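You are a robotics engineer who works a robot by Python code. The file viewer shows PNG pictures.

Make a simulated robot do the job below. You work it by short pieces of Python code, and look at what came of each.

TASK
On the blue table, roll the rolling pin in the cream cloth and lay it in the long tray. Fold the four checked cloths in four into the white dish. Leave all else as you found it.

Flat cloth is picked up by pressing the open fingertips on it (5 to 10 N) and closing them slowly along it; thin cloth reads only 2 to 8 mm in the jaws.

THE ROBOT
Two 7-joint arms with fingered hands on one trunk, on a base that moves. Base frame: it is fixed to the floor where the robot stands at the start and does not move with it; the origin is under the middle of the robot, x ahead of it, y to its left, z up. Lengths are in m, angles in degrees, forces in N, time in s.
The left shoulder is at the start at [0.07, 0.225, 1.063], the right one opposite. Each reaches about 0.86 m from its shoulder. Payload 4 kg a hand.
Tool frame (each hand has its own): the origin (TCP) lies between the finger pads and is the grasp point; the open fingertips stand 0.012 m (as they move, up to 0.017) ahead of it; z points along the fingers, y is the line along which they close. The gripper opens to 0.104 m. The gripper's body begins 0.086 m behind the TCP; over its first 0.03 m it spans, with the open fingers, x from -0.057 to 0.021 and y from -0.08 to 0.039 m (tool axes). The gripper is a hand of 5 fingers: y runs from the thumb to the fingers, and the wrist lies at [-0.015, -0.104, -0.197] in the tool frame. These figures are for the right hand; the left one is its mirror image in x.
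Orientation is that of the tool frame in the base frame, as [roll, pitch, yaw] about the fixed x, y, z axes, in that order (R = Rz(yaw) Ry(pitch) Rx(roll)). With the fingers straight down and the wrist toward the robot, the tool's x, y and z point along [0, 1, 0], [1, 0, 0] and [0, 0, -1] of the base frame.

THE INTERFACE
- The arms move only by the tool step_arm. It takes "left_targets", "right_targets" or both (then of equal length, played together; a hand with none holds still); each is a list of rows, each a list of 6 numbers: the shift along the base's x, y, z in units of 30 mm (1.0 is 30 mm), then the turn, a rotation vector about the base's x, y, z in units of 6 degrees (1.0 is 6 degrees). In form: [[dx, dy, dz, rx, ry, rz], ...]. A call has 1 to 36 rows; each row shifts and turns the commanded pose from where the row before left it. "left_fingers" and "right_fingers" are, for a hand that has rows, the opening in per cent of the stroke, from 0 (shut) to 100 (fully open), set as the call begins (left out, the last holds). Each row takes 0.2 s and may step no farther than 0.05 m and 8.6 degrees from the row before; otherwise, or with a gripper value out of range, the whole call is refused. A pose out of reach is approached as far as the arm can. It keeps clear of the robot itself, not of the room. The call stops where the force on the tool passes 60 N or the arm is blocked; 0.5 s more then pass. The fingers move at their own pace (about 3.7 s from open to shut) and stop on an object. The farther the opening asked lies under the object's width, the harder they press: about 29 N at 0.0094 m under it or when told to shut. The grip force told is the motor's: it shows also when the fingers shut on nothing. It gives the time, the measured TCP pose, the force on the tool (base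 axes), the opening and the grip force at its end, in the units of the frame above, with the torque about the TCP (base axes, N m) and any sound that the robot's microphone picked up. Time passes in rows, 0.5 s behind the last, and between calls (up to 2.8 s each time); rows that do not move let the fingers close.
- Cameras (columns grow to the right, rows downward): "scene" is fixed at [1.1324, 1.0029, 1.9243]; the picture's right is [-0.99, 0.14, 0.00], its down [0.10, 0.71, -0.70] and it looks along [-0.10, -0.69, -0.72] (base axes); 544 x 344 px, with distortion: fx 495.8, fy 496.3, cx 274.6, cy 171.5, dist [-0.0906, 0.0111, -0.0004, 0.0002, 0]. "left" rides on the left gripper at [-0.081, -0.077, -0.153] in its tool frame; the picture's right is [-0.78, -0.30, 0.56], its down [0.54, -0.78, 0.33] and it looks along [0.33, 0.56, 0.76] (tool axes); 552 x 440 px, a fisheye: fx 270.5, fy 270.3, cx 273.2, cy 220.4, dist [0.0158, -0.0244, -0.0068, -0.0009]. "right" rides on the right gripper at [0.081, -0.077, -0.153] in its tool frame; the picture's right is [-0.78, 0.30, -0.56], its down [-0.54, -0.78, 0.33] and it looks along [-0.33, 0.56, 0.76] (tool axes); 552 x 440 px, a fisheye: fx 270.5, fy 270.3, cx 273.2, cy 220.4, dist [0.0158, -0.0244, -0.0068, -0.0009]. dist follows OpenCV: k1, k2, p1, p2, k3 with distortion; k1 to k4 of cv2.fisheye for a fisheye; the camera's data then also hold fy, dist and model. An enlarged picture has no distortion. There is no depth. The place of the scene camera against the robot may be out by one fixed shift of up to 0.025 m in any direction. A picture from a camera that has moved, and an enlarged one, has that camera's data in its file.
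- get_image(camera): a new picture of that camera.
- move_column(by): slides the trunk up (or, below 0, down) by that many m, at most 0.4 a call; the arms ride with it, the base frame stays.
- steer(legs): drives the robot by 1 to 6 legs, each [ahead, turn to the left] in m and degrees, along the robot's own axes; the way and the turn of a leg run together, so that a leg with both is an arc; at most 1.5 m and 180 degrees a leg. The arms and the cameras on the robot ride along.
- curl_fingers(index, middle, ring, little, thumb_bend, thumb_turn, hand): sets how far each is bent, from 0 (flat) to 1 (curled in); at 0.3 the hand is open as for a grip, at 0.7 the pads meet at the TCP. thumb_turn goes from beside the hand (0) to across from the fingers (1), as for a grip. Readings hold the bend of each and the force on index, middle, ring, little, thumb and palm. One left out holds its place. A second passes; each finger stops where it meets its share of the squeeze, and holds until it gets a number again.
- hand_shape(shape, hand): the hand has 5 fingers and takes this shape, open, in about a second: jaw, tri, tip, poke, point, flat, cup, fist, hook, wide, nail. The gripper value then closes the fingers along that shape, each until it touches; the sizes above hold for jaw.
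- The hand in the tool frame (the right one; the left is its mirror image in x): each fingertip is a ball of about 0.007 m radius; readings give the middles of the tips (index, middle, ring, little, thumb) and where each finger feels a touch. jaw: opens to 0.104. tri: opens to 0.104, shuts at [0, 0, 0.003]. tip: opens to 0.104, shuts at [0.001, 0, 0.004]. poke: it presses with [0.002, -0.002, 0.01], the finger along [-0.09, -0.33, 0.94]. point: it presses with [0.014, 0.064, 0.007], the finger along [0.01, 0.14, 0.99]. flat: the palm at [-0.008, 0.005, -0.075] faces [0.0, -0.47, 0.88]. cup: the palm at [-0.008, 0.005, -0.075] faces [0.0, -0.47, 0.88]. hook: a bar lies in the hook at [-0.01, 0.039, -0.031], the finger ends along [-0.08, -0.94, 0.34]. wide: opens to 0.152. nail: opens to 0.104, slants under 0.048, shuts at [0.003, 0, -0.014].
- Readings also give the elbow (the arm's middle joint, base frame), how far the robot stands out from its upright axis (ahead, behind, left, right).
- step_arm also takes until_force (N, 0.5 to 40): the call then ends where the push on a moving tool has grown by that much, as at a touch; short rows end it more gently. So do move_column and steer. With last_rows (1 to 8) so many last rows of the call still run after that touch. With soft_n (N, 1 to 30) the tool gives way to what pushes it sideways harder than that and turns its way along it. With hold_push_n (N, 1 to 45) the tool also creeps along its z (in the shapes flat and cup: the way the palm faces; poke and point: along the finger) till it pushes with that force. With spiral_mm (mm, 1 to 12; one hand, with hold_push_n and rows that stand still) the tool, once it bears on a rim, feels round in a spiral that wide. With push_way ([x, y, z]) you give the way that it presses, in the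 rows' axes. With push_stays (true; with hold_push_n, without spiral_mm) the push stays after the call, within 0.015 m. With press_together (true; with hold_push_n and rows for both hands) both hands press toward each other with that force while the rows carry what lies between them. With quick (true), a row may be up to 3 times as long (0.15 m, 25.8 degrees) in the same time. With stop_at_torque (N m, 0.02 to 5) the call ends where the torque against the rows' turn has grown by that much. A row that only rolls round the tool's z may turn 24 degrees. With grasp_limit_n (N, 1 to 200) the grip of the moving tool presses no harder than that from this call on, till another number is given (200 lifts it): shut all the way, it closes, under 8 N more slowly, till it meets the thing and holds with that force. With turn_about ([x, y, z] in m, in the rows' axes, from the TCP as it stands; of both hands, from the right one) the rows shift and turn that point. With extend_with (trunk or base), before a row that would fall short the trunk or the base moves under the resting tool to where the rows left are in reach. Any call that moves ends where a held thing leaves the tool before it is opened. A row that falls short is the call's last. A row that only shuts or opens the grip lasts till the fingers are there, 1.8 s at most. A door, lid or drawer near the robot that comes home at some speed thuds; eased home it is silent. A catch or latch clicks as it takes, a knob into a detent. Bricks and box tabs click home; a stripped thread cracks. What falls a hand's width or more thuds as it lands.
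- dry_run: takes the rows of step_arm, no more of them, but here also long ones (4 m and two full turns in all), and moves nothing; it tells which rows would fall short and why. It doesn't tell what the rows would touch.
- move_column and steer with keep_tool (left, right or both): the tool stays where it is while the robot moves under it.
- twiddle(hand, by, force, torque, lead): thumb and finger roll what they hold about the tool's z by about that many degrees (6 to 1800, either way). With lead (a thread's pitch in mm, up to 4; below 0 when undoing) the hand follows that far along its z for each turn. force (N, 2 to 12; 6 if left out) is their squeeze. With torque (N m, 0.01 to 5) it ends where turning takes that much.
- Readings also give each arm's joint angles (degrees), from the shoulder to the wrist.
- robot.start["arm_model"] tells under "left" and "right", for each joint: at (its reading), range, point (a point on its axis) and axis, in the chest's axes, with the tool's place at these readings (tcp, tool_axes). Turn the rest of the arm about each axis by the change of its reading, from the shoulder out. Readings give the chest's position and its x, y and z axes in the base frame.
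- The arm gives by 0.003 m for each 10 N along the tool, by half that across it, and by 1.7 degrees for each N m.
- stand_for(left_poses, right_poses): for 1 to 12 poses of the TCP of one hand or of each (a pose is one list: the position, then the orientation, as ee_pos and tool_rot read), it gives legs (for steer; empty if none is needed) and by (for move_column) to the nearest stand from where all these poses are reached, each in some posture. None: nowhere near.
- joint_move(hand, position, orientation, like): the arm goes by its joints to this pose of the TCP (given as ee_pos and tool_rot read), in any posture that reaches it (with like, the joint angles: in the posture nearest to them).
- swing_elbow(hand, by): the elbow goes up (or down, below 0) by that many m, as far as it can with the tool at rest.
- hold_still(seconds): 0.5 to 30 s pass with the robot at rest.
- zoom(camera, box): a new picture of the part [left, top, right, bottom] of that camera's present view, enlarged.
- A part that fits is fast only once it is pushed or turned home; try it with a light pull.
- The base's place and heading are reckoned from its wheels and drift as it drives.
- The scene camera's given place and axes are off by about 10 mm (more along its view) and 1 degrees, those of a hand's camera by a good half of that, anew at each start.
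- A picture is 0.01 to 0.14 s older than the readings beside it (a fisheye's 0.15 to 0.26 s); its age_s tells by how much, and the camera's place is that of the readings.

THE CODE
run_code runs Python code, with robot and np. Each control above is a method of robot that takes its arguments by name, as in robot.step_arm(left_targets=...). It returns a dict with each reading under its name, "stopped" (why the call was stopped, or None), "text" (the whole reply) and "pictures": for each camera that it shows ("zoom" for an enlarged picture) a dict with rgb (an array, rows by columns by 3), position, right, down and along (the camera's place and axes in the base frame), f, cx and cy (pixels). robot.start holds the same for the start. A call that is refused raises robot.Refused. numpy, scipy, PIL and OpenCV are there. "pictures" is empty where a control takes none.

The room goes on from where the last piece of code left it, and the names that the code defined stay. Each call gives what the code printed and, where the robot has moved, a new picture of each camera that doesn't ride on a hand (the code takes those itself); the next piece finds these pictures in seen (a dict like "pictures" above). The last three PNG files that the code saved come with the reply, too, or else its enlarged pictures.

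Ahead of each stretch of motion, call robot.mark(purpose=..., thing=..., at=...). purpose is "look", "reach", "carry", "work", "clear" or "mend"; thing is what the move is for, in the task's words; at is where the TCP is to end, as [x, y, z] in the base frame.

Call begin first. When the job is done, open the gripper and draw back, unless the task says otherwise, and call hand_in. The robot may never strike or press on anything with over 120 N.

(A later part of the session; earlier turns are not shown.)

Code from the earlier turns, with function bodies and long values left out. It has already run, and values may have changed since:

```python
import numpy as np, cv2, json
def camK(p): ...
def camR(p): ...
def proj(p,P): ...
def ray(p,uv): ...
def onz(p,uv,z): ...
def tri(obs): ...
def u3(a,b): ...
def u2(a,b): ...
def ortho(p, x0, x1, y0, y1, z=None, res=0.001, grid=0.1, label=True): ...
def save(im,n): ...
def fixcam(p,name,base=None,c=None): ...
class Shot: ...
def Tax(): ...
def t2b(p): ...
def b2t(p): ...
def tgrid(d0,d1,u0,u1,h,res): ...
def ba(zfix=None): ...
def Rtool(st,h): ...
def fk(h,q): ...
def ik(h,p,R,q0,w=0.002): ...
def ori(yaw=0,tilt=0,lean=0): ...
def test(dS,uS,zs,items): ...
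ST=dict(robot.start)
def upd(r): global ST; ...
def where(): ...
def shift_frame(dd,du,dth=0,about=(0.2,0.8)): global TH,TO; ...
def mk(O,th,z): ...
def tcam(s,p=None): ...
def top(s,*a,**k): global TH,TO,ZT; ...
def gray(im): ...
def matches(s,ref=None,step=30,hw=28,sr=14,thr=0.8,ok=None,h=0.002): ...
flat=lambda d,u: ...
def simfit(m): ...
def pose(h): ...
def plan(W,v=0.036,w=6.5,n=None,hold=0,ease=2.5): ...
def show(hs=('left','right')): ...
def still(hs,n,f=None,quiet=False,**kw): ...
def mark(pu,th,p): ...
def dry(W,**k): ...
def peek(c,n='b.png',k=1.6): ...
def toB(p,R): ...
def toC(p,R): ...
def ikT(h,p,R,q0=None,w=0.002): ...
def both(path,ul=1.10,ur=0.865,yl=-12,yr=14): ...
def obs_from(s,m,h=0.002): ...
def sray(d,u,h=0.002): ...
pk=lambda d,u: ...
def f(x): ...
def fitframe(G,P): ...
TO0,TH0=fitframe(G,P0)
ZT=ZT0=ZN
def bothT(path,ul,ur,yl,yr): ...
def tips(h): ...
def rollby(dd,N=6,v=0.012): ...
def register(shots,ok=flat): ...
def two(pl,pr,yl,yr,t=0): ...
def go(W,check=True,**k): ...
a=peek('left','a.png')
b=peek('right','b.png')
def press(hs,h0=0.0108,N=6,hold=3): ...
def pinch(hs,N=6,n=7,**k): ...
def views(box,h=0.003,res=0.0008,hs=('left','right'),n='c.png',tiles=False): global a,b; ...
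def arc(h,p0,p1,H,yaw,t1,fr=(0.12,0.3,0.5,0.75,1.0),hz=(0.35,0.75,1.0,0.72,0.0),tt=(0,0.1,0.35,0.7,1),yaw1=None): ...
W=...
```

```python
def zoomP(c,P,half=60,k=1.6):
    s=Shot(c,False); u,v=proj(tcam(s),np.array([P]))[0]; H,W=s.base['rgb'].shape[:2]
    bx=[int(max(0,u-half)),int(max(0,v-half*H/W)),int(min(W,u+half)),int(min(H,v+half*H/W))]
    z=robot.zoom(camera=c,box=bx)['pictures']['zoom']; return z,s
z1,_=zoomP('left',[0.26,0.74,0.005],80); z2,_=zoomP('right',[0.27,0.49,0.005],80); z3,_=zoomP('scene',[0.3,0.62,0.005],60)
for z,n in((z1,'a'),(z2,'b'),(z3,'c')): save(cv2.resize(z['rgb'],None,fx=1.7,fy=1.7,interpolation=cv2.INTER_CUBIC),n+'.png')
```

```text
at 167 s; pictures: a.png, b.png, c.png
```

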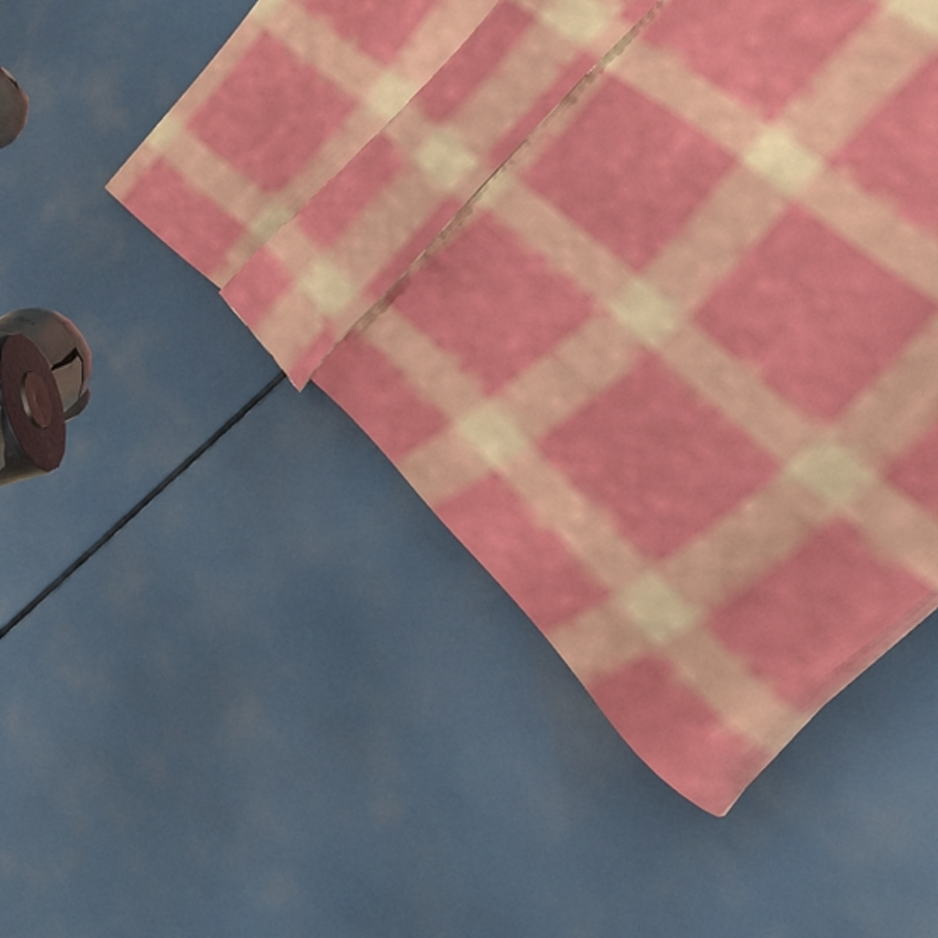

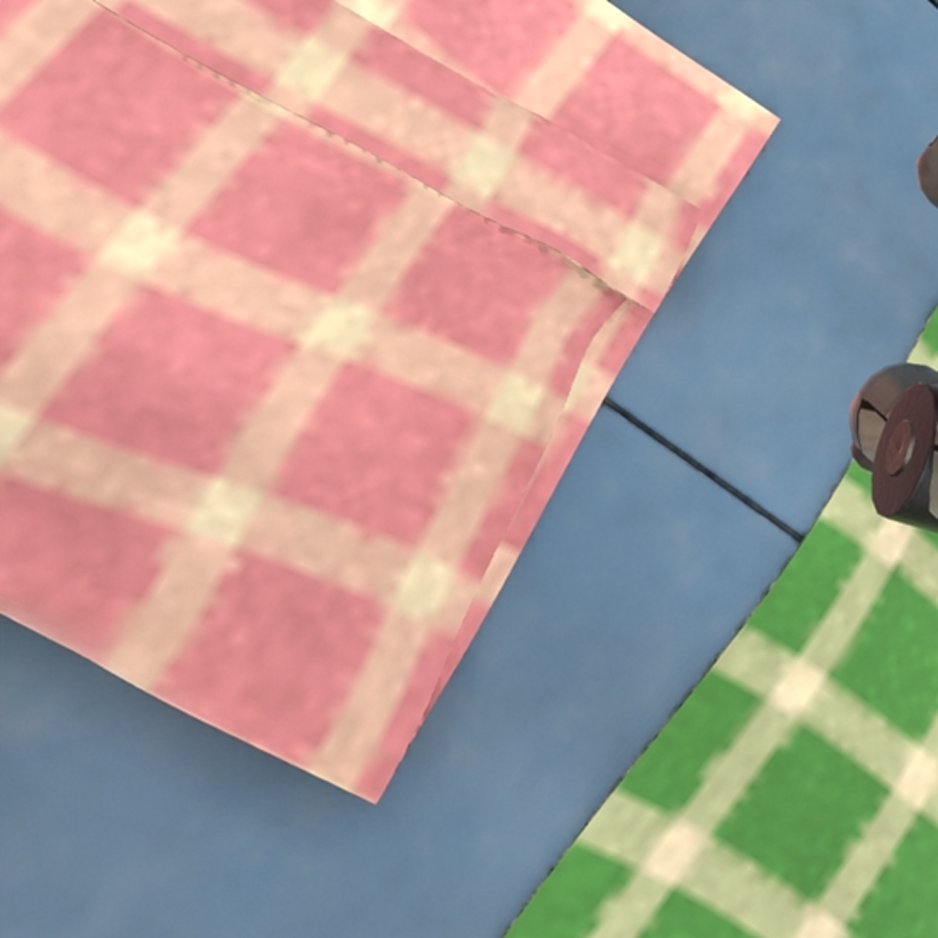

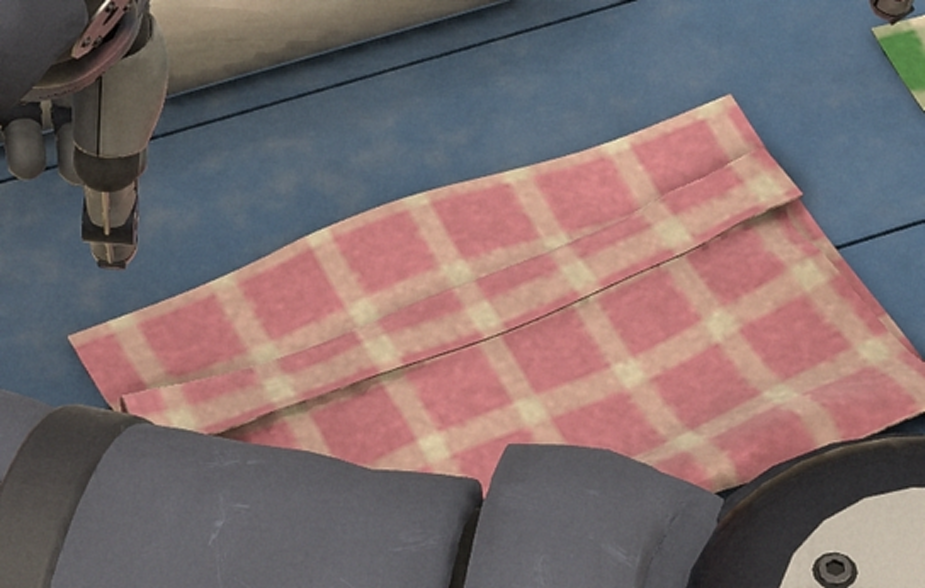

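```python
mark('mend','pink checked cloth',[0.187,0.717,0.012])
W={'left':[([0.22,0.725,0.07],ori(-7,0)),([0.186,0.717,0.03],ori(-4,0)),([0.186,0.717,0.02],ori(-4,0))],
   'right':[([0.23,0.49,0.07],ori(10,0)),([0.201,0.497,0.03],ori(11,0)),([0.201,0.497,0.02],ori(11,0))]}
go(W,v=0.025,f={'left':23,'right':23})
print(tips('left'),tips('right'))
views((0.05,0.45,0.42,0.82),h=0.006)
```

```text
["left joints allow a turn about the tool's z of: [50.0, -110.0]", "right joints allow a turn about the tool's z of: [100.0, -70.0]"]
left p [0.1859 0.717  0.0188] yaw/tilt/lean [-3.6  0.2  0.1] w 0.0239 gf 0.1 F [0.6 0.3 1.3] ff [0.1, 0.0, 0.1, 0.0, 0.0, 0.0] q [  63   60 -111  121    8  -54   91]
right p [0.2009 0.4974 0.0202] yaw/tilt/lean [11.2 -0.3  0. ] w 0.0245 gf 0.0 F [ 0.1 -1.5 -0.8] ff [0.1, 0.1, 0.0, 0.0, 0.0, 0.0] q [ 50  22 -94 108  12 -80  86]
t 169.3 chest z 1.2641
[[0.2041 0.7098 0.0144]
 [0.2052 0.727  0.0145]
 [0.2074 0.7442 0.0189]
 [0.2089 0.7572 0.0317]
 [0.1672 0.7179 0.0167]] [[0.2189 0.5076 0.0167]
 [0.2212 0.4899 0.0158]
 [0.2254 0.4737 0.0185]
 [0.2309 0.4603 0.0323]
 [0.1814 0.4935 0.0174]]
at 169 s; pictures: scene, a.png, b.png, c.png
```

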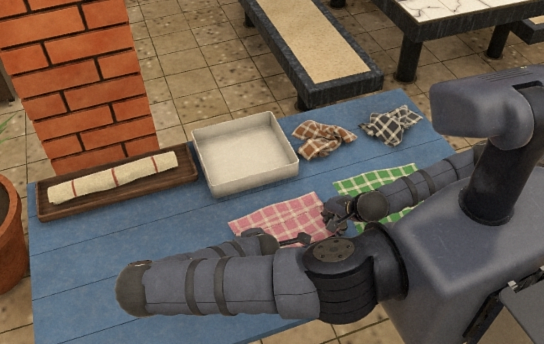

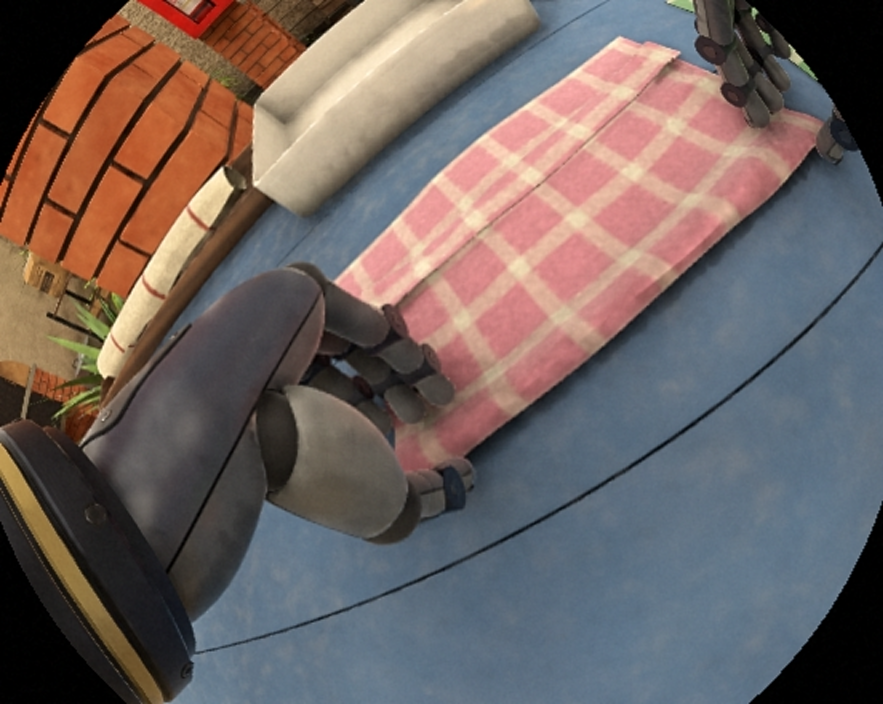

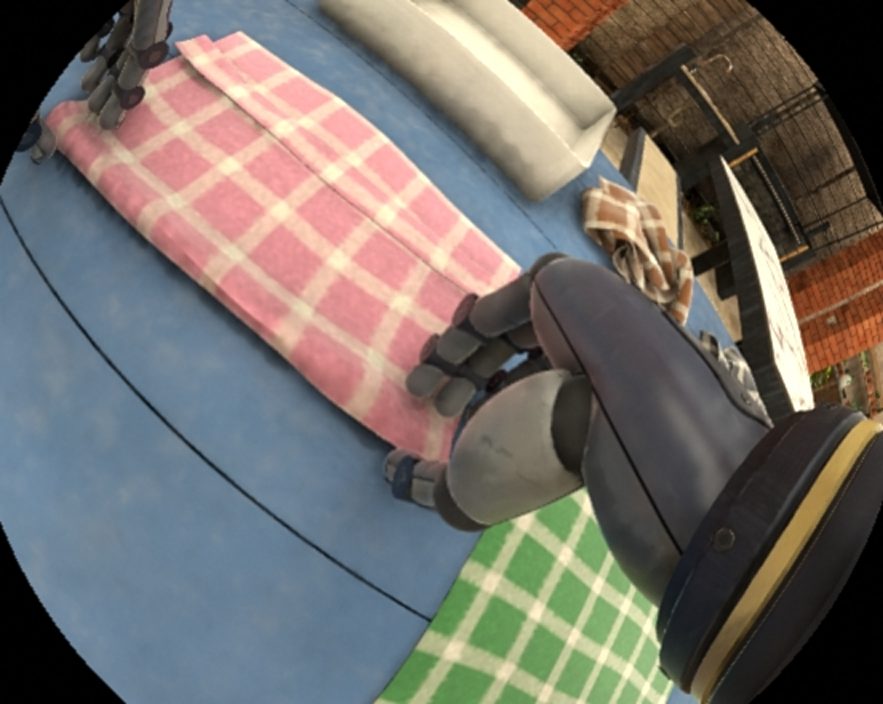

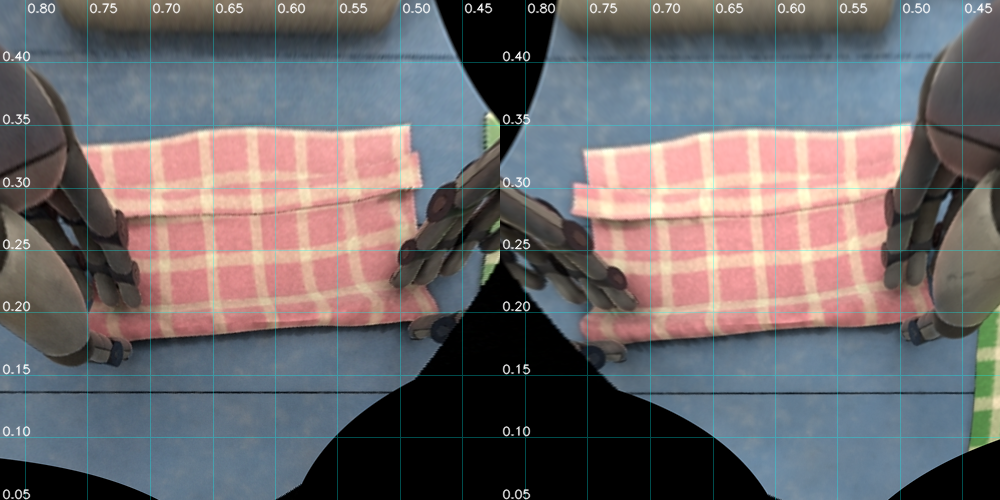

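```python
go({'left':[([0.186,0.717,0.0125],ori(-4,2))],'right':[([0.201,0.497,0.0115],ori(11,2))]},n=2,hold=3,hold_push_n=5,check=False)
pinch(['left','right'],N=5,n=6)
views((0.05,0.45,0.42,0.82),h=0.004)
```

```text
["left joints allow a turn about the tool's z of: [50.0, -110.0]", "right joints allow a turn about the tool's z of: [60.0, -80.0]"]
left p [0.1857 0.7171 0.0119] yaw/tilt/lean [-4.1  1.6 -0.2] w 0.0256 gf 0.1 F [-0.1 -0.5  2. ] ff [0.1, 0.0, 0.0, 0.0, 0.0, 0.0] q [  61   60 -111  120    4  -53   93]
right p [0.2013 0.4967 0.0111] yaw/tilt/lean [10.9  2.1 -0.1] w 0.023 gf 0.0 F [ 1.  -2.   3.9] ff [0.1, 0.0, 0.1, 0.1, 4.5, 0.1] q [ 49  22 -95 108   7 -80  88]
t 170.8 chest z 1.2641
["left joints allow a turn about the tool's z of: [50.0, -110.0]", "right joints allow a turn about the tool's z of: [60.0, -80.0]"]
left p [0.1862 0.7166 0.0122] yaw/tilt/lean [-4.2  2.  -0.1] w 0.0 gf 28.7 F [-0.7 -0.3  5. ] ff [0.1, 0.0, 0.0, 0.0, 0.0, 0.0] q [  60   60 -110  120    4  -53   93]
right p [0.2015 0.4975 0.0115] yaw/tilt/lean [10.9  2.3  0. ] w 0.0002 gf 29.5 F [1.4 0.9 3.4] ff [0.1, 0.0, 0.1, 0.1, 0.1, 0.0] q [ 49  22 -95 108   7 -79  88]
t 174.3 chest z 1.2641
left [[-0.0067, 0.0063, 0.0049], [0.0109, 0.0058, 0.0029], [0.0275, -0.0003, 0.0], [0.0015, -0.0041, 0.0019]]
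right [[0.0046, 0.008, 0.0048], [-0.0115, 0.009, 0.0036], [-0.0284, 0.0015, 0.0], [0.0005, -0.0053, 0.0016]]
at 174 s; pictures: scene, a.png, b.png, c.png
```

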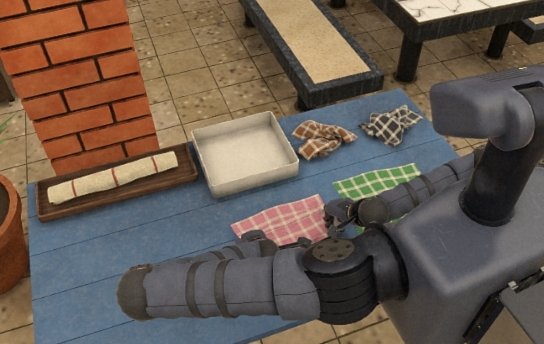

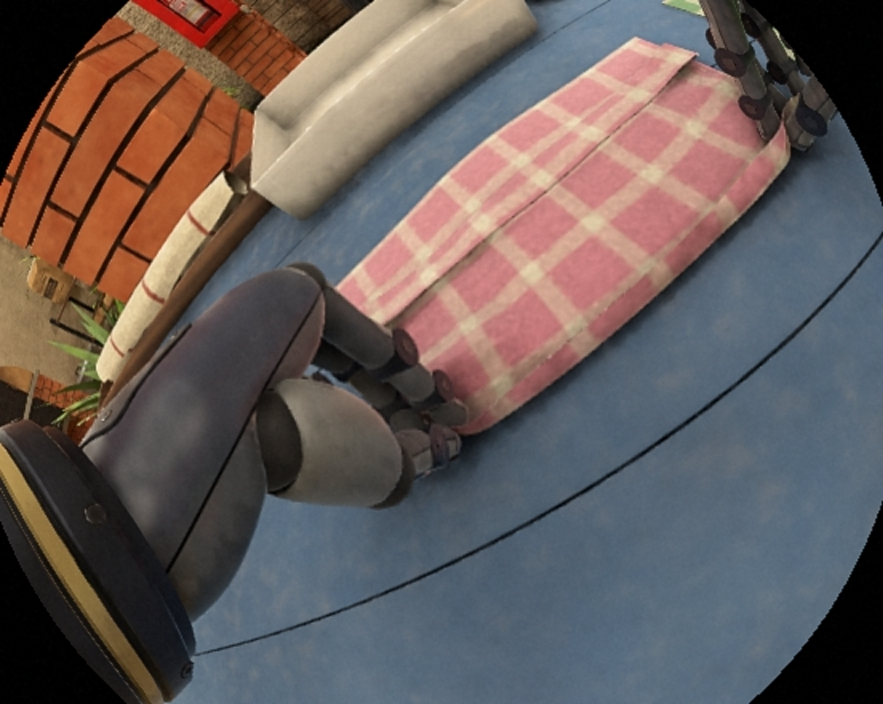

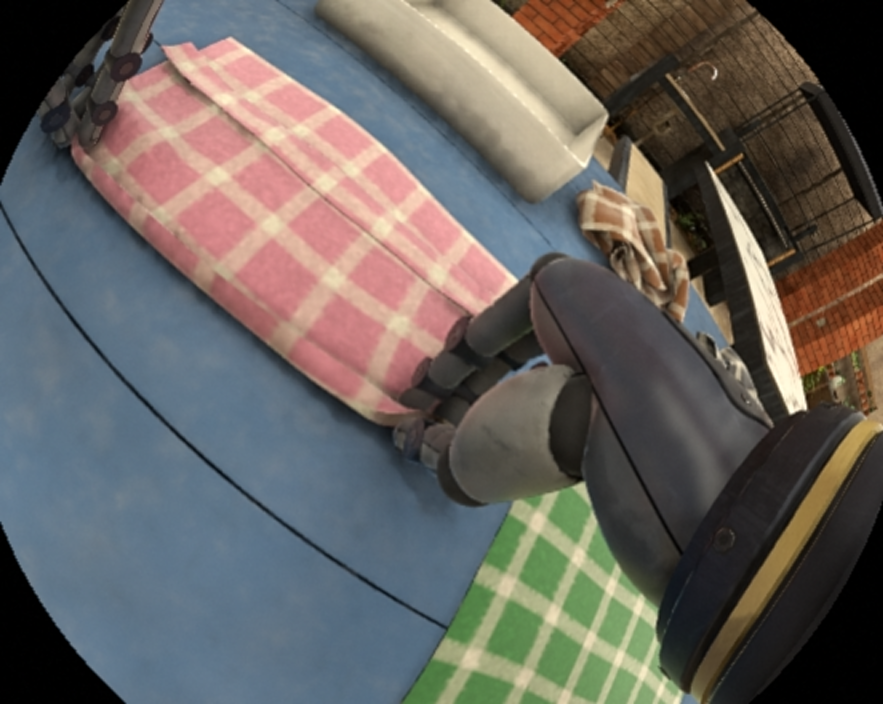

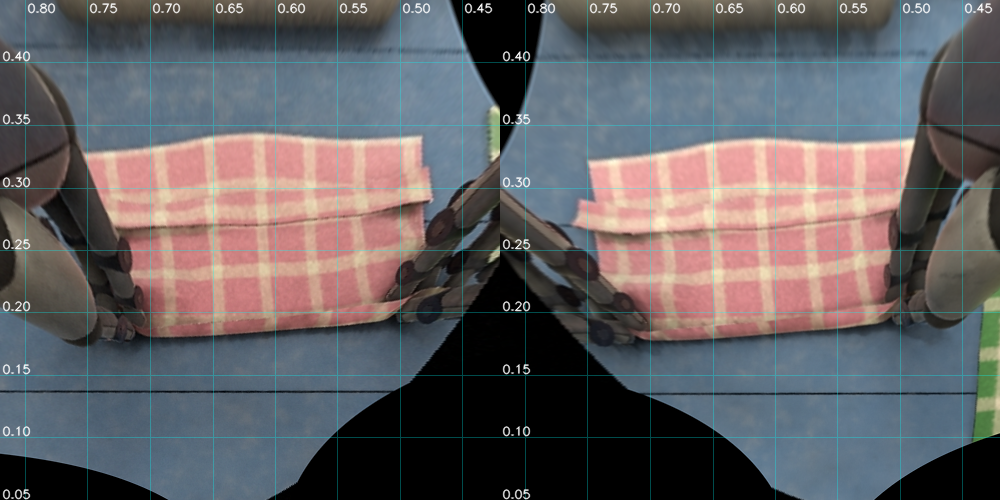

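```python
def pair(c,phi,sep,tilt=0,toe=8,lean=0):
    l=np.array([-np.sin(np.radians(phi)),np.cos(np.radians(phi)),0]); c=np.array(c,float)
    return (c+l*sep/2,ori(phi-toe,tilt,-lean)),(c-l*sep/2,ori(phi+toe,tilt,lean))
def pairs(L):
    P=[pair(*x) for x in L]; return {'left':[p[0] for p in P],'right':[p[1] for p in P]}
def av(phi): return np.array([np.cos(np.radians(phi)),np.sin(np.radians(phi)),0])
print(ori(0,0,-15)@np.array([0,0,-1]))  # left hand: top should lean to +u
for phi,C in((45,[0.23,0.63,0]),(-45,[0.23,0.63,0]),(-45,[0.23,0.5,0]),(45,[0.23,0.5,0])):
    C=np.array(C); A_=av(phi); p2=-phi; print('phi',phi,C)
    L=[([0.28,0.61,0.2],4,0.219),(C+0.11*A_+[0,0,0.185],phi,0.219),(C-0.075*A_+[0,0,0.018],phi,0.219,20),(C+[0,0,0.1],0,0.2),(C+[0,0,0.012],p2,0.115,4,10,14),(C+[0,0,0.19],p2,0.115,4,10,14),([0.63,0.64,0.17],0,0.115,20,10,14),([0.5,0.64,0.03],0,0.115,15,10,14)]
    dry(pairs(L))
```

```text
[0.     0.2588 0.9659]
phi 45 [0.23 0.63 0.  ]
left hand would fall short: row 7, 8 (row 7: the arm is stretched; short by 0.041 m and 5.0 degrees; another posture of the arm reaches the last pose; with extend_with the robot looks for a place from which the rows are in reach)
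right hand would fall short: row 7, 8 (row 7: the arm is stretched; short by 0.054 m and 6.0 degrees; another posture of the arm reaches the last pose; with extend_with the robot looks for a place from which the rows are in reach)
phi -45 [0.23 0.63 0.  ]
left hand would fall short: row 7, 8 (row 7: the arm is stretched; short by 0.026 m and 3.0 degrees; another posture of the arm reaches the last pose; with extend_with the robot looks for a place from which the rows are in reach)
right hand would fall short: row 3, 4, 7, 8 (row 3: the arm would meet the robot's body; short by 0.069 m and 5.0 degrees; another posture of the arm reaches the last pose; with extend_with the robot looks for a place from which the rows are in reach)
phi -45 [0.23 0.5  0.  ]
left hand would fall short: row 7, 8 (row 7: the arm is stretched; short by 0.027 m and 3.0 degrees; another posture of the arm reaches the last pose; with extend_with the robot looks for a place from which the rows are in reach)
right hand would fall short: row 3, 7, 8 (row 3: joint 6, 7 at its end (1 is at the shoulder); short by 0.013 m and 1.0 degrees; another posture of the arm reaches the last pose; with extend_with the robot looks for a place from which the rows are in reach)
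phi 45 [0.23 0.5  0.  ]
left hand would fall short: row 7, 8 (row 7: the arm is stretched; short by 0.041 m and 5.0 degrees; another posture of the arm reaches the last pose; with extend_with the robot looks for a place from which the rows are in reach)
right hand would fall short: row 7, 8 (row 7: the arm is stretched; short by 0.048 m and 5.0 degrees; another posture of the arm reaches the last pose; with extend_with the robot looks for a place from which the rows are in reach)
at 174 s; pictures: scene
```

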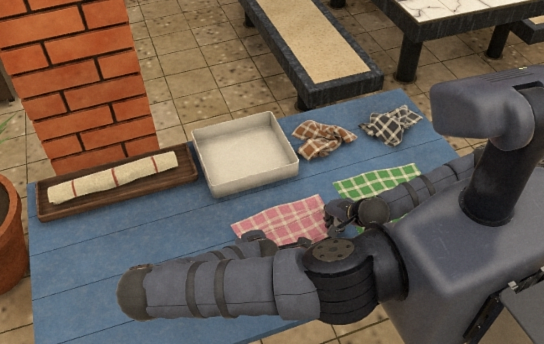

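```python
mark('mend','pink checked cloth',[0.23,0.785,0.2])
C=np.array([0.23,0.63,0]); A_=av(45)
go(pairs([([0.205,0.608,0.05],4,0.219,2),([0.25,0.615,0.15],6,0.219,2),([0.285,0.66,0.215],25,0.219,0),(C+0.11*A_+[0,0,0.205],45,0.219,0)]),v=0.028)
a=peek('left','a.png'); b=peek('right','b.png')
z,_=zoomP('scene',[0.3,0.7,0.1],70); save(cv2.resize(z['rgb'],None,fx=1.7,fy=1.7,interpolation=cv2.INTER_CUBIC),'c.png')
```

```text
["left joints allow a turn about the tool's z of: [250.0, -80.0]", "right joints allow a turn about the tool's z of: [80.0, -50.0]"]
left p [0.2303 0.7858 0.2031] yaw/tilt/lean [36.9 -0.2  0.1] w 0.0 gf 29.5 F [ 1.9 -1.7  0.2] ff [0.0, 0.0, 0.0, 0.0, 0.0, 0.0] q [ 86  65 -99 129  45 -89 103]
right p [0.3848 0.629  0.2023] yaw/tilt/lean [52.8 -0.   0.1] w 0.0002 gf 29.6 F [-0.3 -2.3 -0.8] ff [0.1, 0.0, 0.1, 0.0, 0.0, 0.0] q [ 75   3 -77  65  64 -58  12]
t 177.9 chest z 1.2642
at 179 s; pictures: scene, a.png, b.png, c.png
```

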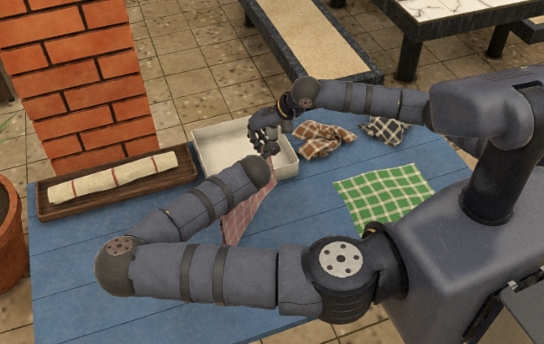

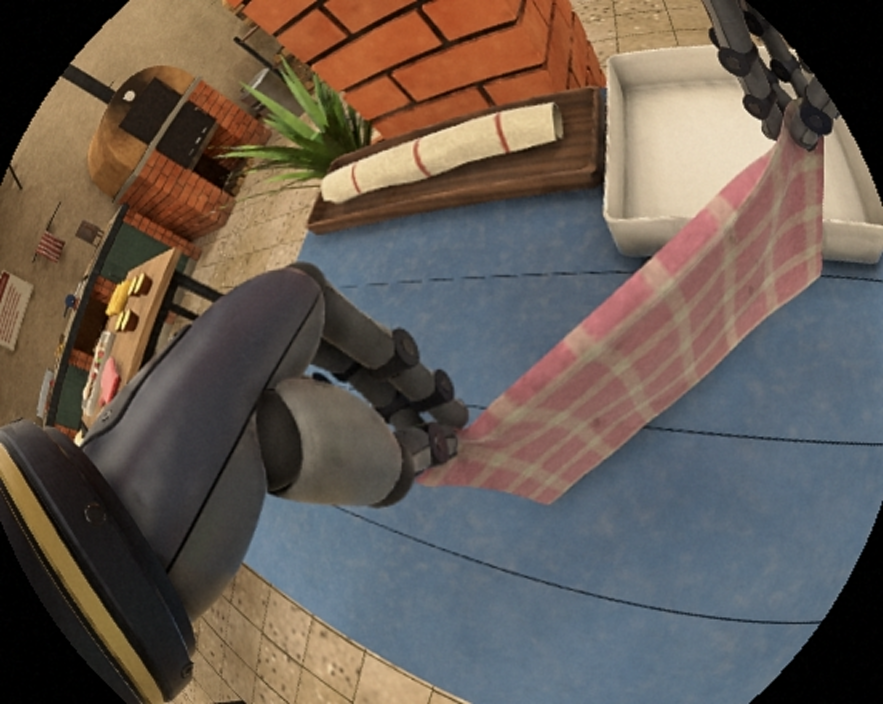

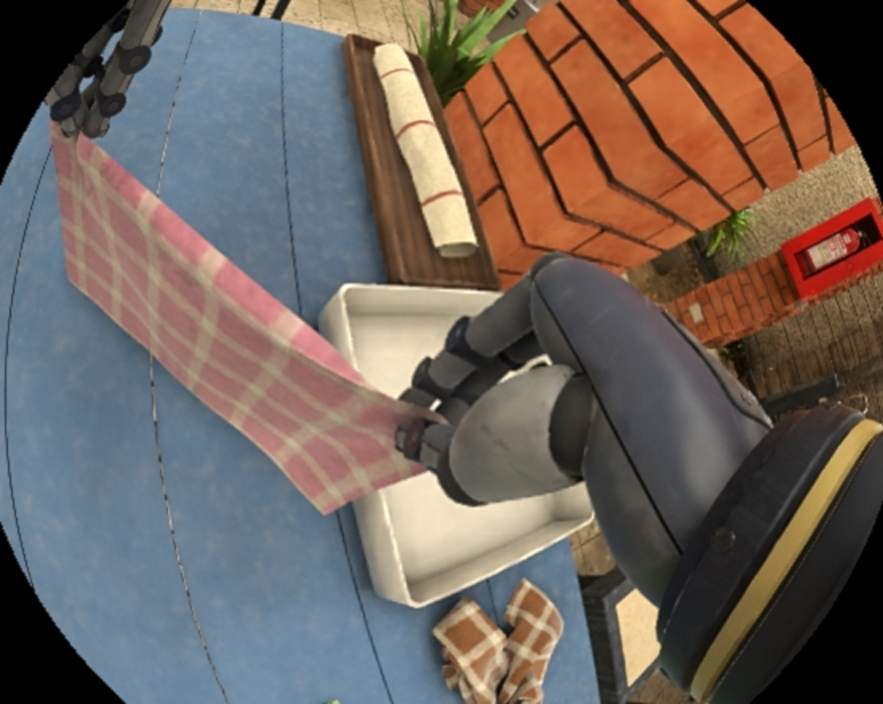

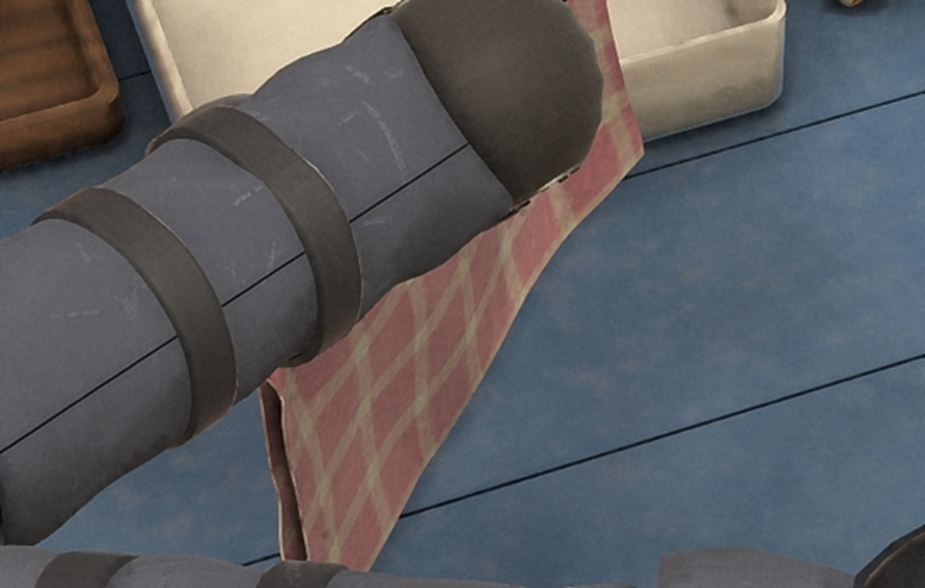

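```python
mark('work','pink checked cloth',[0.1,0.655,0.018])
def lay(C,phi,sep,steps,toe=8,lean=0): return pairs([(np.array(C)+s*av(phi)+[0,0,h],phi,sep,t,toe,lean) for s,h,t in steps])
go(lay(C,45,0.219,[(0.098,0.172,2),(0.02,0.098,10),(-0.045,0.04,17),(-0.075,0.018,20)]),v=0.02)
a=peek('left','a.png')
mark('clear','pink checked cloth',[0.12,0.68,0.12])
go(lay(C,45,0.221,[(-0.080,0.020,20)]),n=5,f={'left':22,'right':22},quiet=True)
go(lay(C,45,0.221,[(-0.095,0.045,18),(-0.06,0.125,5)]),v=0.025)
views((0.0,0.45,0.42,0.86))
```

```text
["left joints allow a turn about the tool's z of: [350.0, -70.0]", "right joints allow a turn about the tool's z of: [90.0, -300.0]"]
left p [0.0995 0.6542 0.018 ] yaw/tilt/lean [36.9 19.7 -0.2] w 0.0 gf 29.6 F [0.9 0.1 1.2] ff [0.1, 0.0, 0.0, 0.0, 0.0, 0.0] q [-12  25 -54 122 -52 -94  87]
right p [0.255  0.4999 0.0187] yaw/tilt/lean [53.1 19.7 -0.2] w 0.0002 gf 29.3 F [-1.1 -1.3 -0.5] ff [0.0, 0.0, 0.0, 0.0, 0.1, 0.0] q [ 36  35 -76 100  18 -26  31]
t 184.3 chest z 1.2637
["left joints allow a turn about the tool's z of: [350.0, -70.0]", "right joints allow a turn about the tool's z of: [90.0, -300.0]"]
["left joints allow a turn about the tool's z of: [0.0, -30.0]", "right joints allow a turn about the tool's z of: [140.0, -190.0]"]
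left p [0.1092 0.6652 0.1253] yaw/tilt/lean [37.   5.  -0.3] w 0.0232 gf 0.1 F [ 0.3 -0.4  0.1] ff [0.0, 0.1, 0.0, 0.1, 0.0, 0.0] q [ -10   12  -34  142  -37 -107   53]
right p [0.2657 0.5092 0.1249] yaw/tilt/lean [53.   5.2  0.1] w 0.0222 gf 0.0 F [ 0.2 -1.9 -2.2] ff [0.0, 0.0, 0.1, 0.1, 0.1, 0.0] q [ 58  32 -79 108  43 -53  29]
t 188.3 chest z 1.2639
at 188 s; pictures: scene, a.png, b.png, c.png
```

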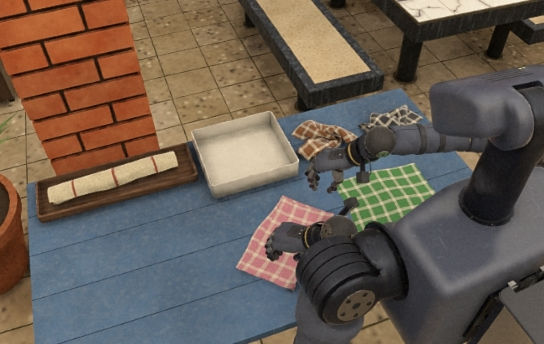

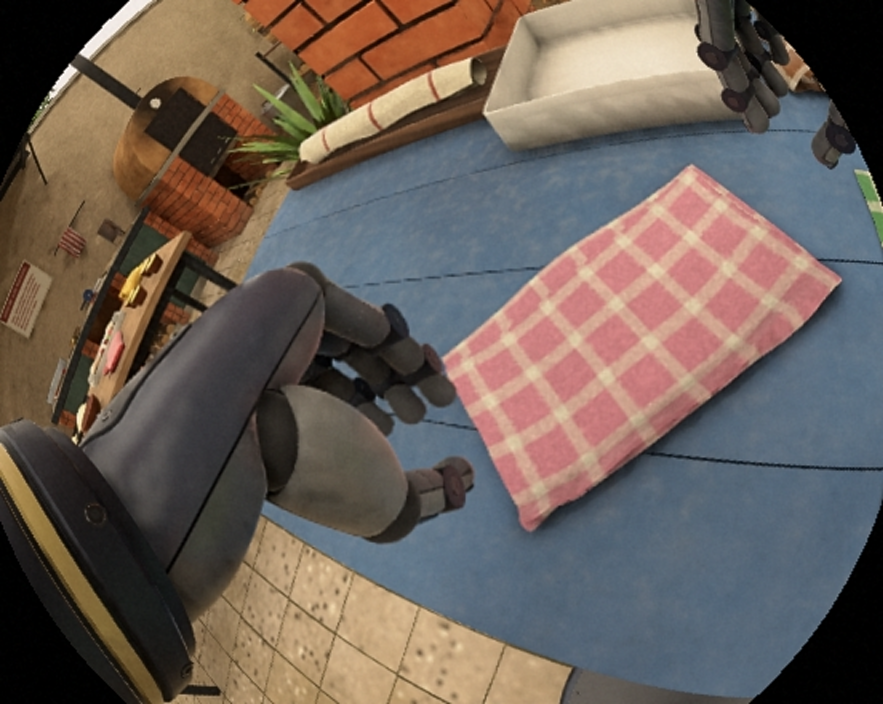

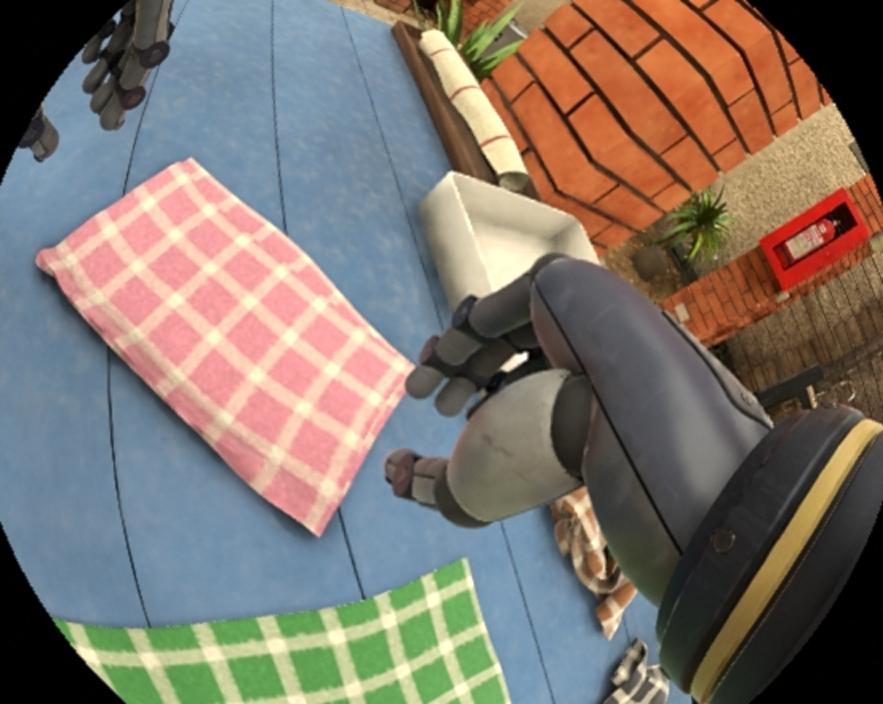

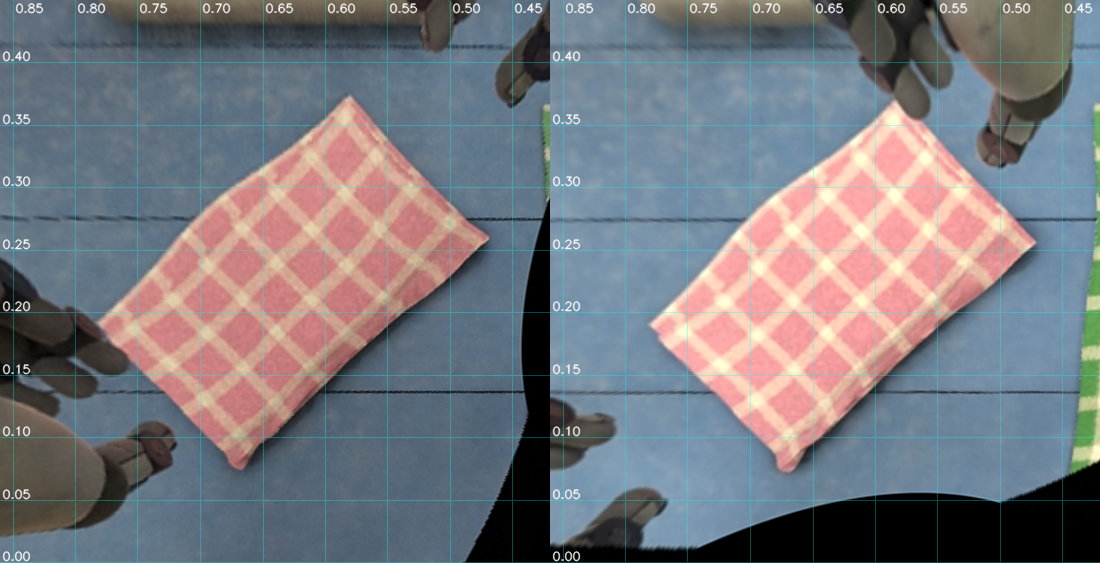

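```python
def rtop(s,C,phi,half=(0.14,0.18),h=0.004,res=0.0006,grid=0.02):
    "view with 'up' along phi, centred on C; labels in cm: ahead, left"
    xs=np.arange(half[0],-half[0],-res); ys=np.arange(half[1],-half[1],-res); Y,X=np.meshgrid(ys,xs)
    A=av(phi); Lv=av(phi+90); P=np.array([C[0],C[1],h])+X[...,None]*A+Y[...,None]*Lv
    if s.name=='scene': M_,O=mk(TO0,TH0,ZT0); im=s.sample(P@M_.T+O)
    else: im=s.sample(t2b(P))
    ov=im.copy()
    gx=np.arange(-np.floor(half[0]/grid)*grid,half[0],grid); gy=np.arange(-np.floor(half[1]/grid)*grid,half[1],grid)
    for x in gx: r=int(round((half[0]-x)/res)); cv2.line(ov,(0,r),(im.shape[1],r),(0,255,255) if abs(x)>1e-6 else (0,0,255),1)
    for y in gy: c=int(round((half[1]-y)/res)); cv2.line(ov,(c,0),(c,im.shape[0]),(0,255,255) if abs(y)>1e-6 else (0,0,255),1)
    im=cv2.addWeighted(im,0.7,ov,0.3,0)
    for x in gx: cv2.putText(im,'%d'%round(x*100),(2,int(round((half[0]-x)/res))-2),0,0.4,(255,255,255),1,cv2.LINE_AA)
    for y in gy: cv2.putText(im,'%d'%round(y*100),(int(round((half[1]-y)/res))+2,12),0,0.4,(255,255,255),1,cv2.LINE_AA)
    return im
def sharp(c,P,half=130):
    s=Shot(c,False); u,v=proj(tcam(s),np.array([P]))[0]; H,W=s.base['rgb'].shape[:2]
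    return Shot(c,n=1,box=(max(0,u-half),max(0,v-half),min(W,u+half),min(H,v+half)))
C2=np.array([0.222,0.6255,0])
save(np.hstack([rtop(sharp(c,C2),C2,44.5) for c in('left','right')]),'c.png')
W=pairs([(C2+[0,0,0.12],10,0.18,3,10,3),(C2+[0,0,0.07],-35,0.12,3,16,10),(C2+[0,0,0.012],-45.5,0.108,3,16,10)]); dry(W)
```

```text
every row is in reach
at 188 s; pictures: scene, c.png
```

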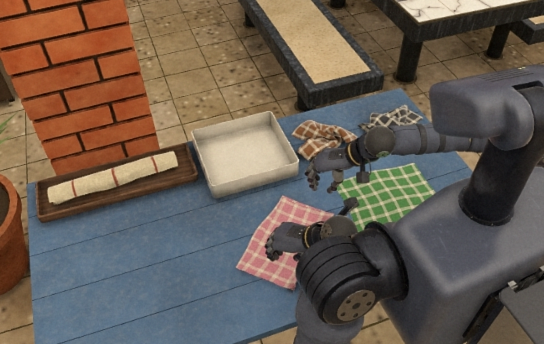

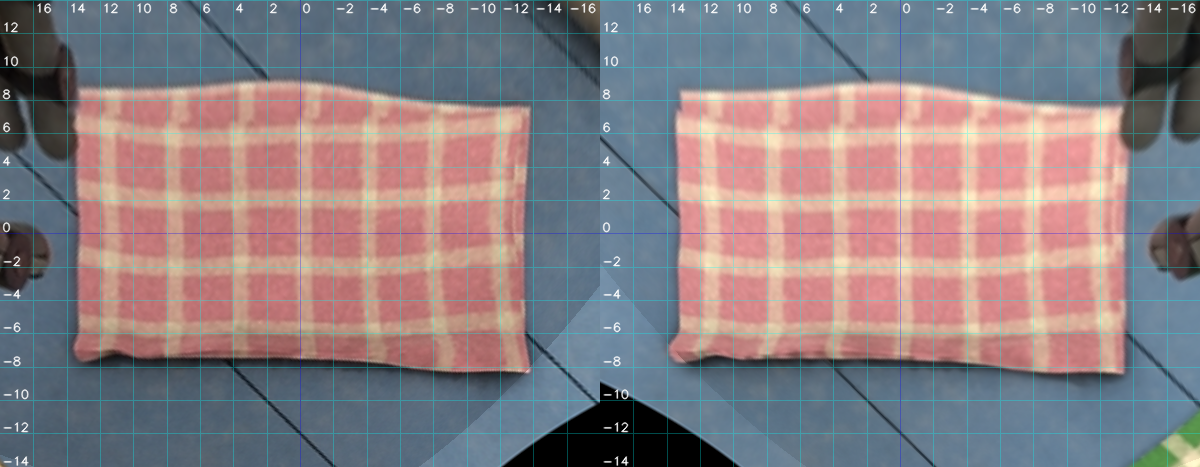

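```python
C2=C2-0.002*av(44.5)
mark('reach','pink checked cloth',pair(C2+[0,0,0.012],-45.5,0.105)[0][0])
W=pairs([(C2+[-0.01,-0.02,0.115],10,0.18,3,10,3),(C2+[0,0,0.07],-35,0.12,3,16,10),(C2+[0,0,0.022],-45.5,0.105,3,16,10)])
go(W,v=0.03,w=7.5,f={'left':29,'right':29})
print(tips('left'),tips('right'))
a=peek('left','a.png'); b=peek('right','b.png')
z,_=zoomP('scene',[0.25,0.62,0.08],80); save(cv2.resize(z['rgb'],None,fx=1.7,fy=1.7,interpolation=cv2.INTER_CUBIC),'c.png')
```

```text
["left joints allow a turn about the tool's z of: [140.0, -100.0]", "right joints allow a turn about the tool's z of: [20.0, -210.0]"]
left p [0.2575 0.6611 0.0218] yaw/tilt/lean [-61.3   3.  -10.1] w 0.0296 gf 0.0 F [-0.2  1.1  1.7] ff [0.0, 0.0, 0.1, 0.1, 0.0, 0.0] q [ 21  32 -28  88  72 -70 -44]
right p [0.1823 0.5873 0.0216] yaw/tilt/lean [-29.4   2.8  10. ] w 0.0295 gf 0.1 F [ 0.8 -1.2 -0.1] ff [0.0, 0.0, 0.0, 0.0, 0.1, 0.0] q [  33   -2  -82   91   -8 -105  112]
t 192.2 chest z 1.264
[[0.2622 0.6384 0.0204]
 [0.2775 0.6463 0.0166]
 [0.2922 0.6539 0.0177]
 [0.3072 0.6606 0.0275]
 [0.2455 0.6811 0.018 ]] [[0.2047 0.5823 0.02  ]
 [0.1963 0.5669 0.0167]
 [0.1891 0.552  0.018 ]
 [0.1822 0.5373 0.0276]
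 [0.162  0.5988 0.0177]]
at 192 s; pictures: scene, a.png, b.png, c.png
```

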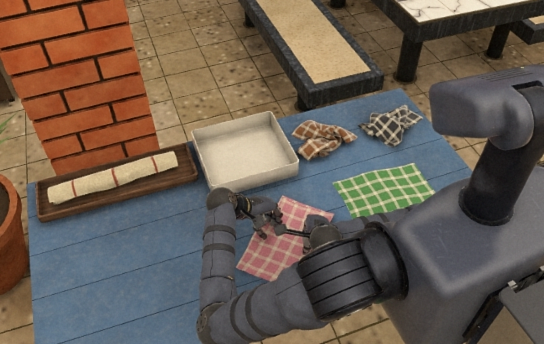

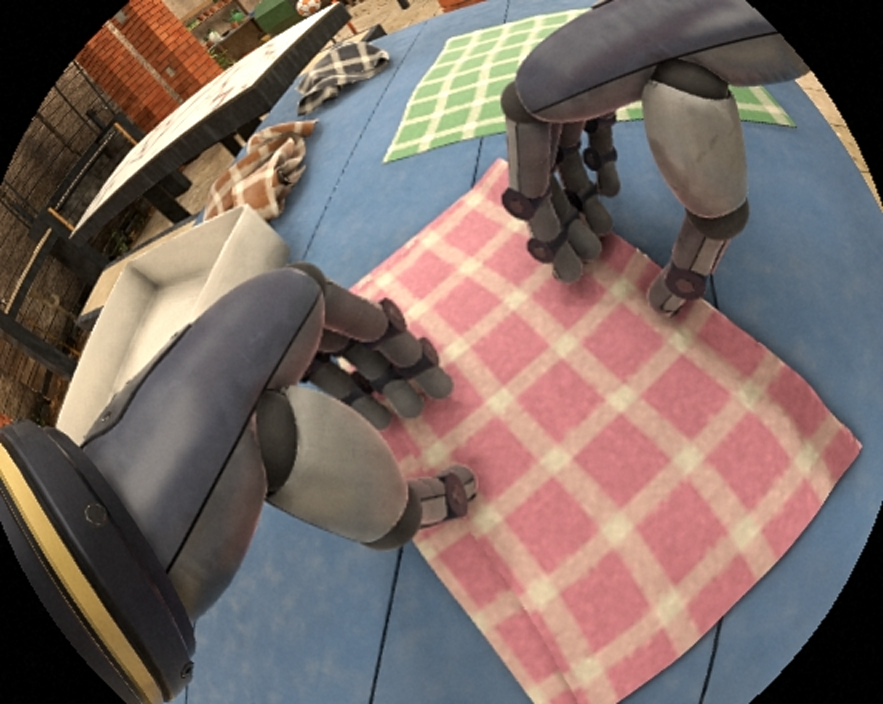

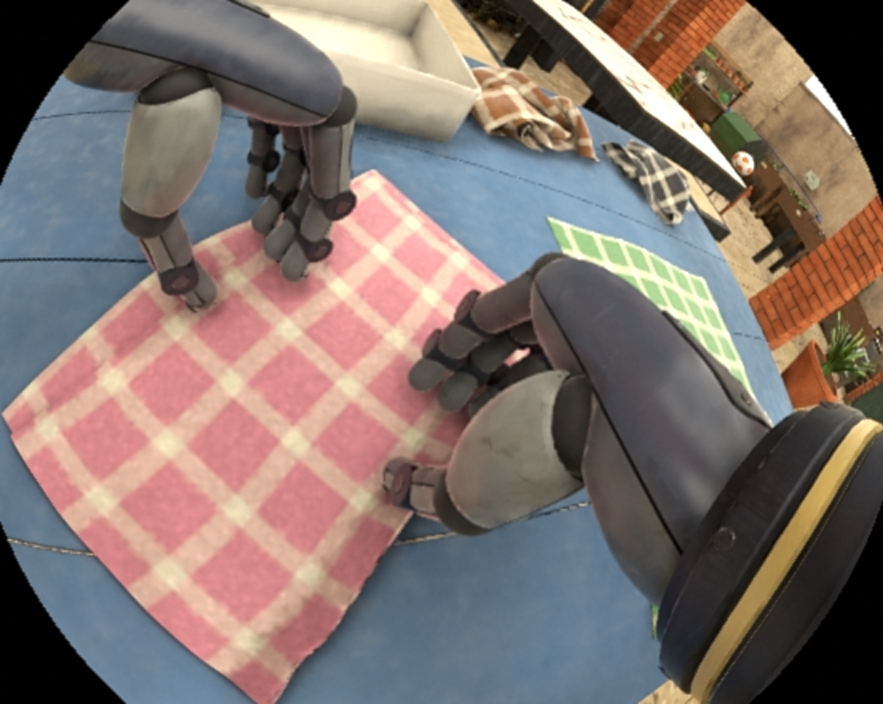

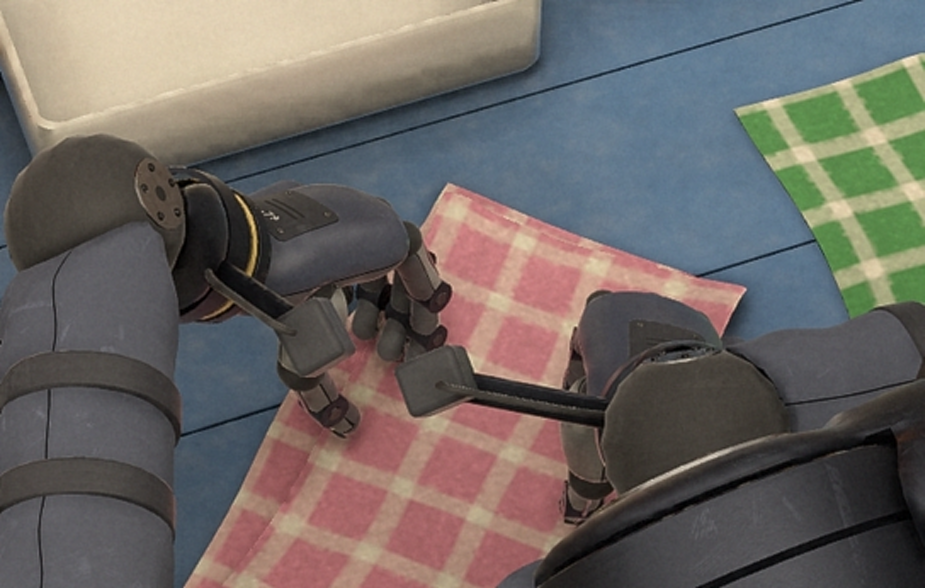

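```python
press(['left','right'],h0=0.0135,N=6,hold=4); pinch(['left','right'],N=6,n=7)
a=peek('left','a.png')
mark('work','pink checked cloth',pair(C2+[0,0,0.17],-45,0.105)[0][0])
go(pairs([(C2+[0,0,0.055],-45.5,0.105,3,16,10)]),v=0.012)
a=peek('left','b.png'); b=peek('right','c.png')
```

```text
["left joints allow a turn about the tool's z of: [140.0, -100.0]", "right joints allow a turn about the tool's z of: [10.0, -210.0]"]
left p [0.2574 0.6607 0.0133] yaw/tilt/lean [-61.2   2.9  -9.9] w 0.0296 gf 0.0 F [-0.1  0.2  5.5] ff [0.0, 0.0, 0.0, 0.0, 0.0, 0.0] q [ 21  32 -28  86  72 -70 -45]
right p [0.1831 0.588  0.0113] yaw/tilt/lean [-29.3   2.9  10.1] w 0.0312 gf 0.1 F [-0.2 -2.7  5.9] ff [0.0, 0.1, 0.1, 0.0, 0.0, 0.0] q [  32   -2  -82   89   -9 -103  113]
t 193.7 chest z 1.2641
["left joints allow a turn about the tool's z of: [140.0, -100.0]", "right joints allow a turn about the tool's z of: [10.0, -210.0]"]
left p [0.2565 0.6594 0.0136] yaw/tilt/lean [-61.2   3.1 -10. ] w 0.0 gf 29.4 F [-1.3 -1.2  6.3] ff [0.0, 0.1, 0.0, 0.0, 0.0, 0.0] q [ 21  32 -28  86  72 -70 -45]
right p [0.1835 0.5894 0.0111] yaw/tilt/lean [-29.3   2.9  10.3] w 0.0 gf 28.9 F [-0.6 -0.3  6.2] ff [0.1, 0.1, 0.0, 0.0, 0.1, 0.1] q [  32   -2  -82   89   -9 -103  113]
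t 196.9 chest z 1.264
left [[-0.0067, 0.004, 0.0042], [0.0116, 0.0031, 0.0034], [0.0277, -0.0007, 0.0008], [-0.0002, -0.0071, 0.0029]]
right [[0.0055, 0.0041, 0.0044], [-0.0095, 0.0041, 0.0034], [-0.0271, -0.0019, -0.0014], [-0.0002, -0.0094, 0.0041]]
["left joints allow a turn about the tool's z of: [140.0, -110.0]", "right joints allow a turn about the tool's z of: [10.0, -210.0]"]
left p [0.2583 0.6609 0.051 ] yaw/tilt/lean [-61.6   2.9 -10.3] w 0.0 gf 29.1 F [-3.1 -3.8 -1. ] ff [0.1, 0.1, 0.0, 0.0, 0.1, 0.1] q [ 23  34 -27  91  73 -73 -41]
right p [0.1843 0.5864 0.0518] yaw/tilt/lean [-29.5   3.    9.8] w 0.0 gf 28.8 F [ 3.   1.4 -1.3] ff [0.0, 0.1, 0.1, 0.1, 0.1, 0.0] q [  40   -2  -86   95   -1 -110  116]
t 198.6 chest z 1.263
at 199 s; pictures: scene, a.png, b.png, c.png
```

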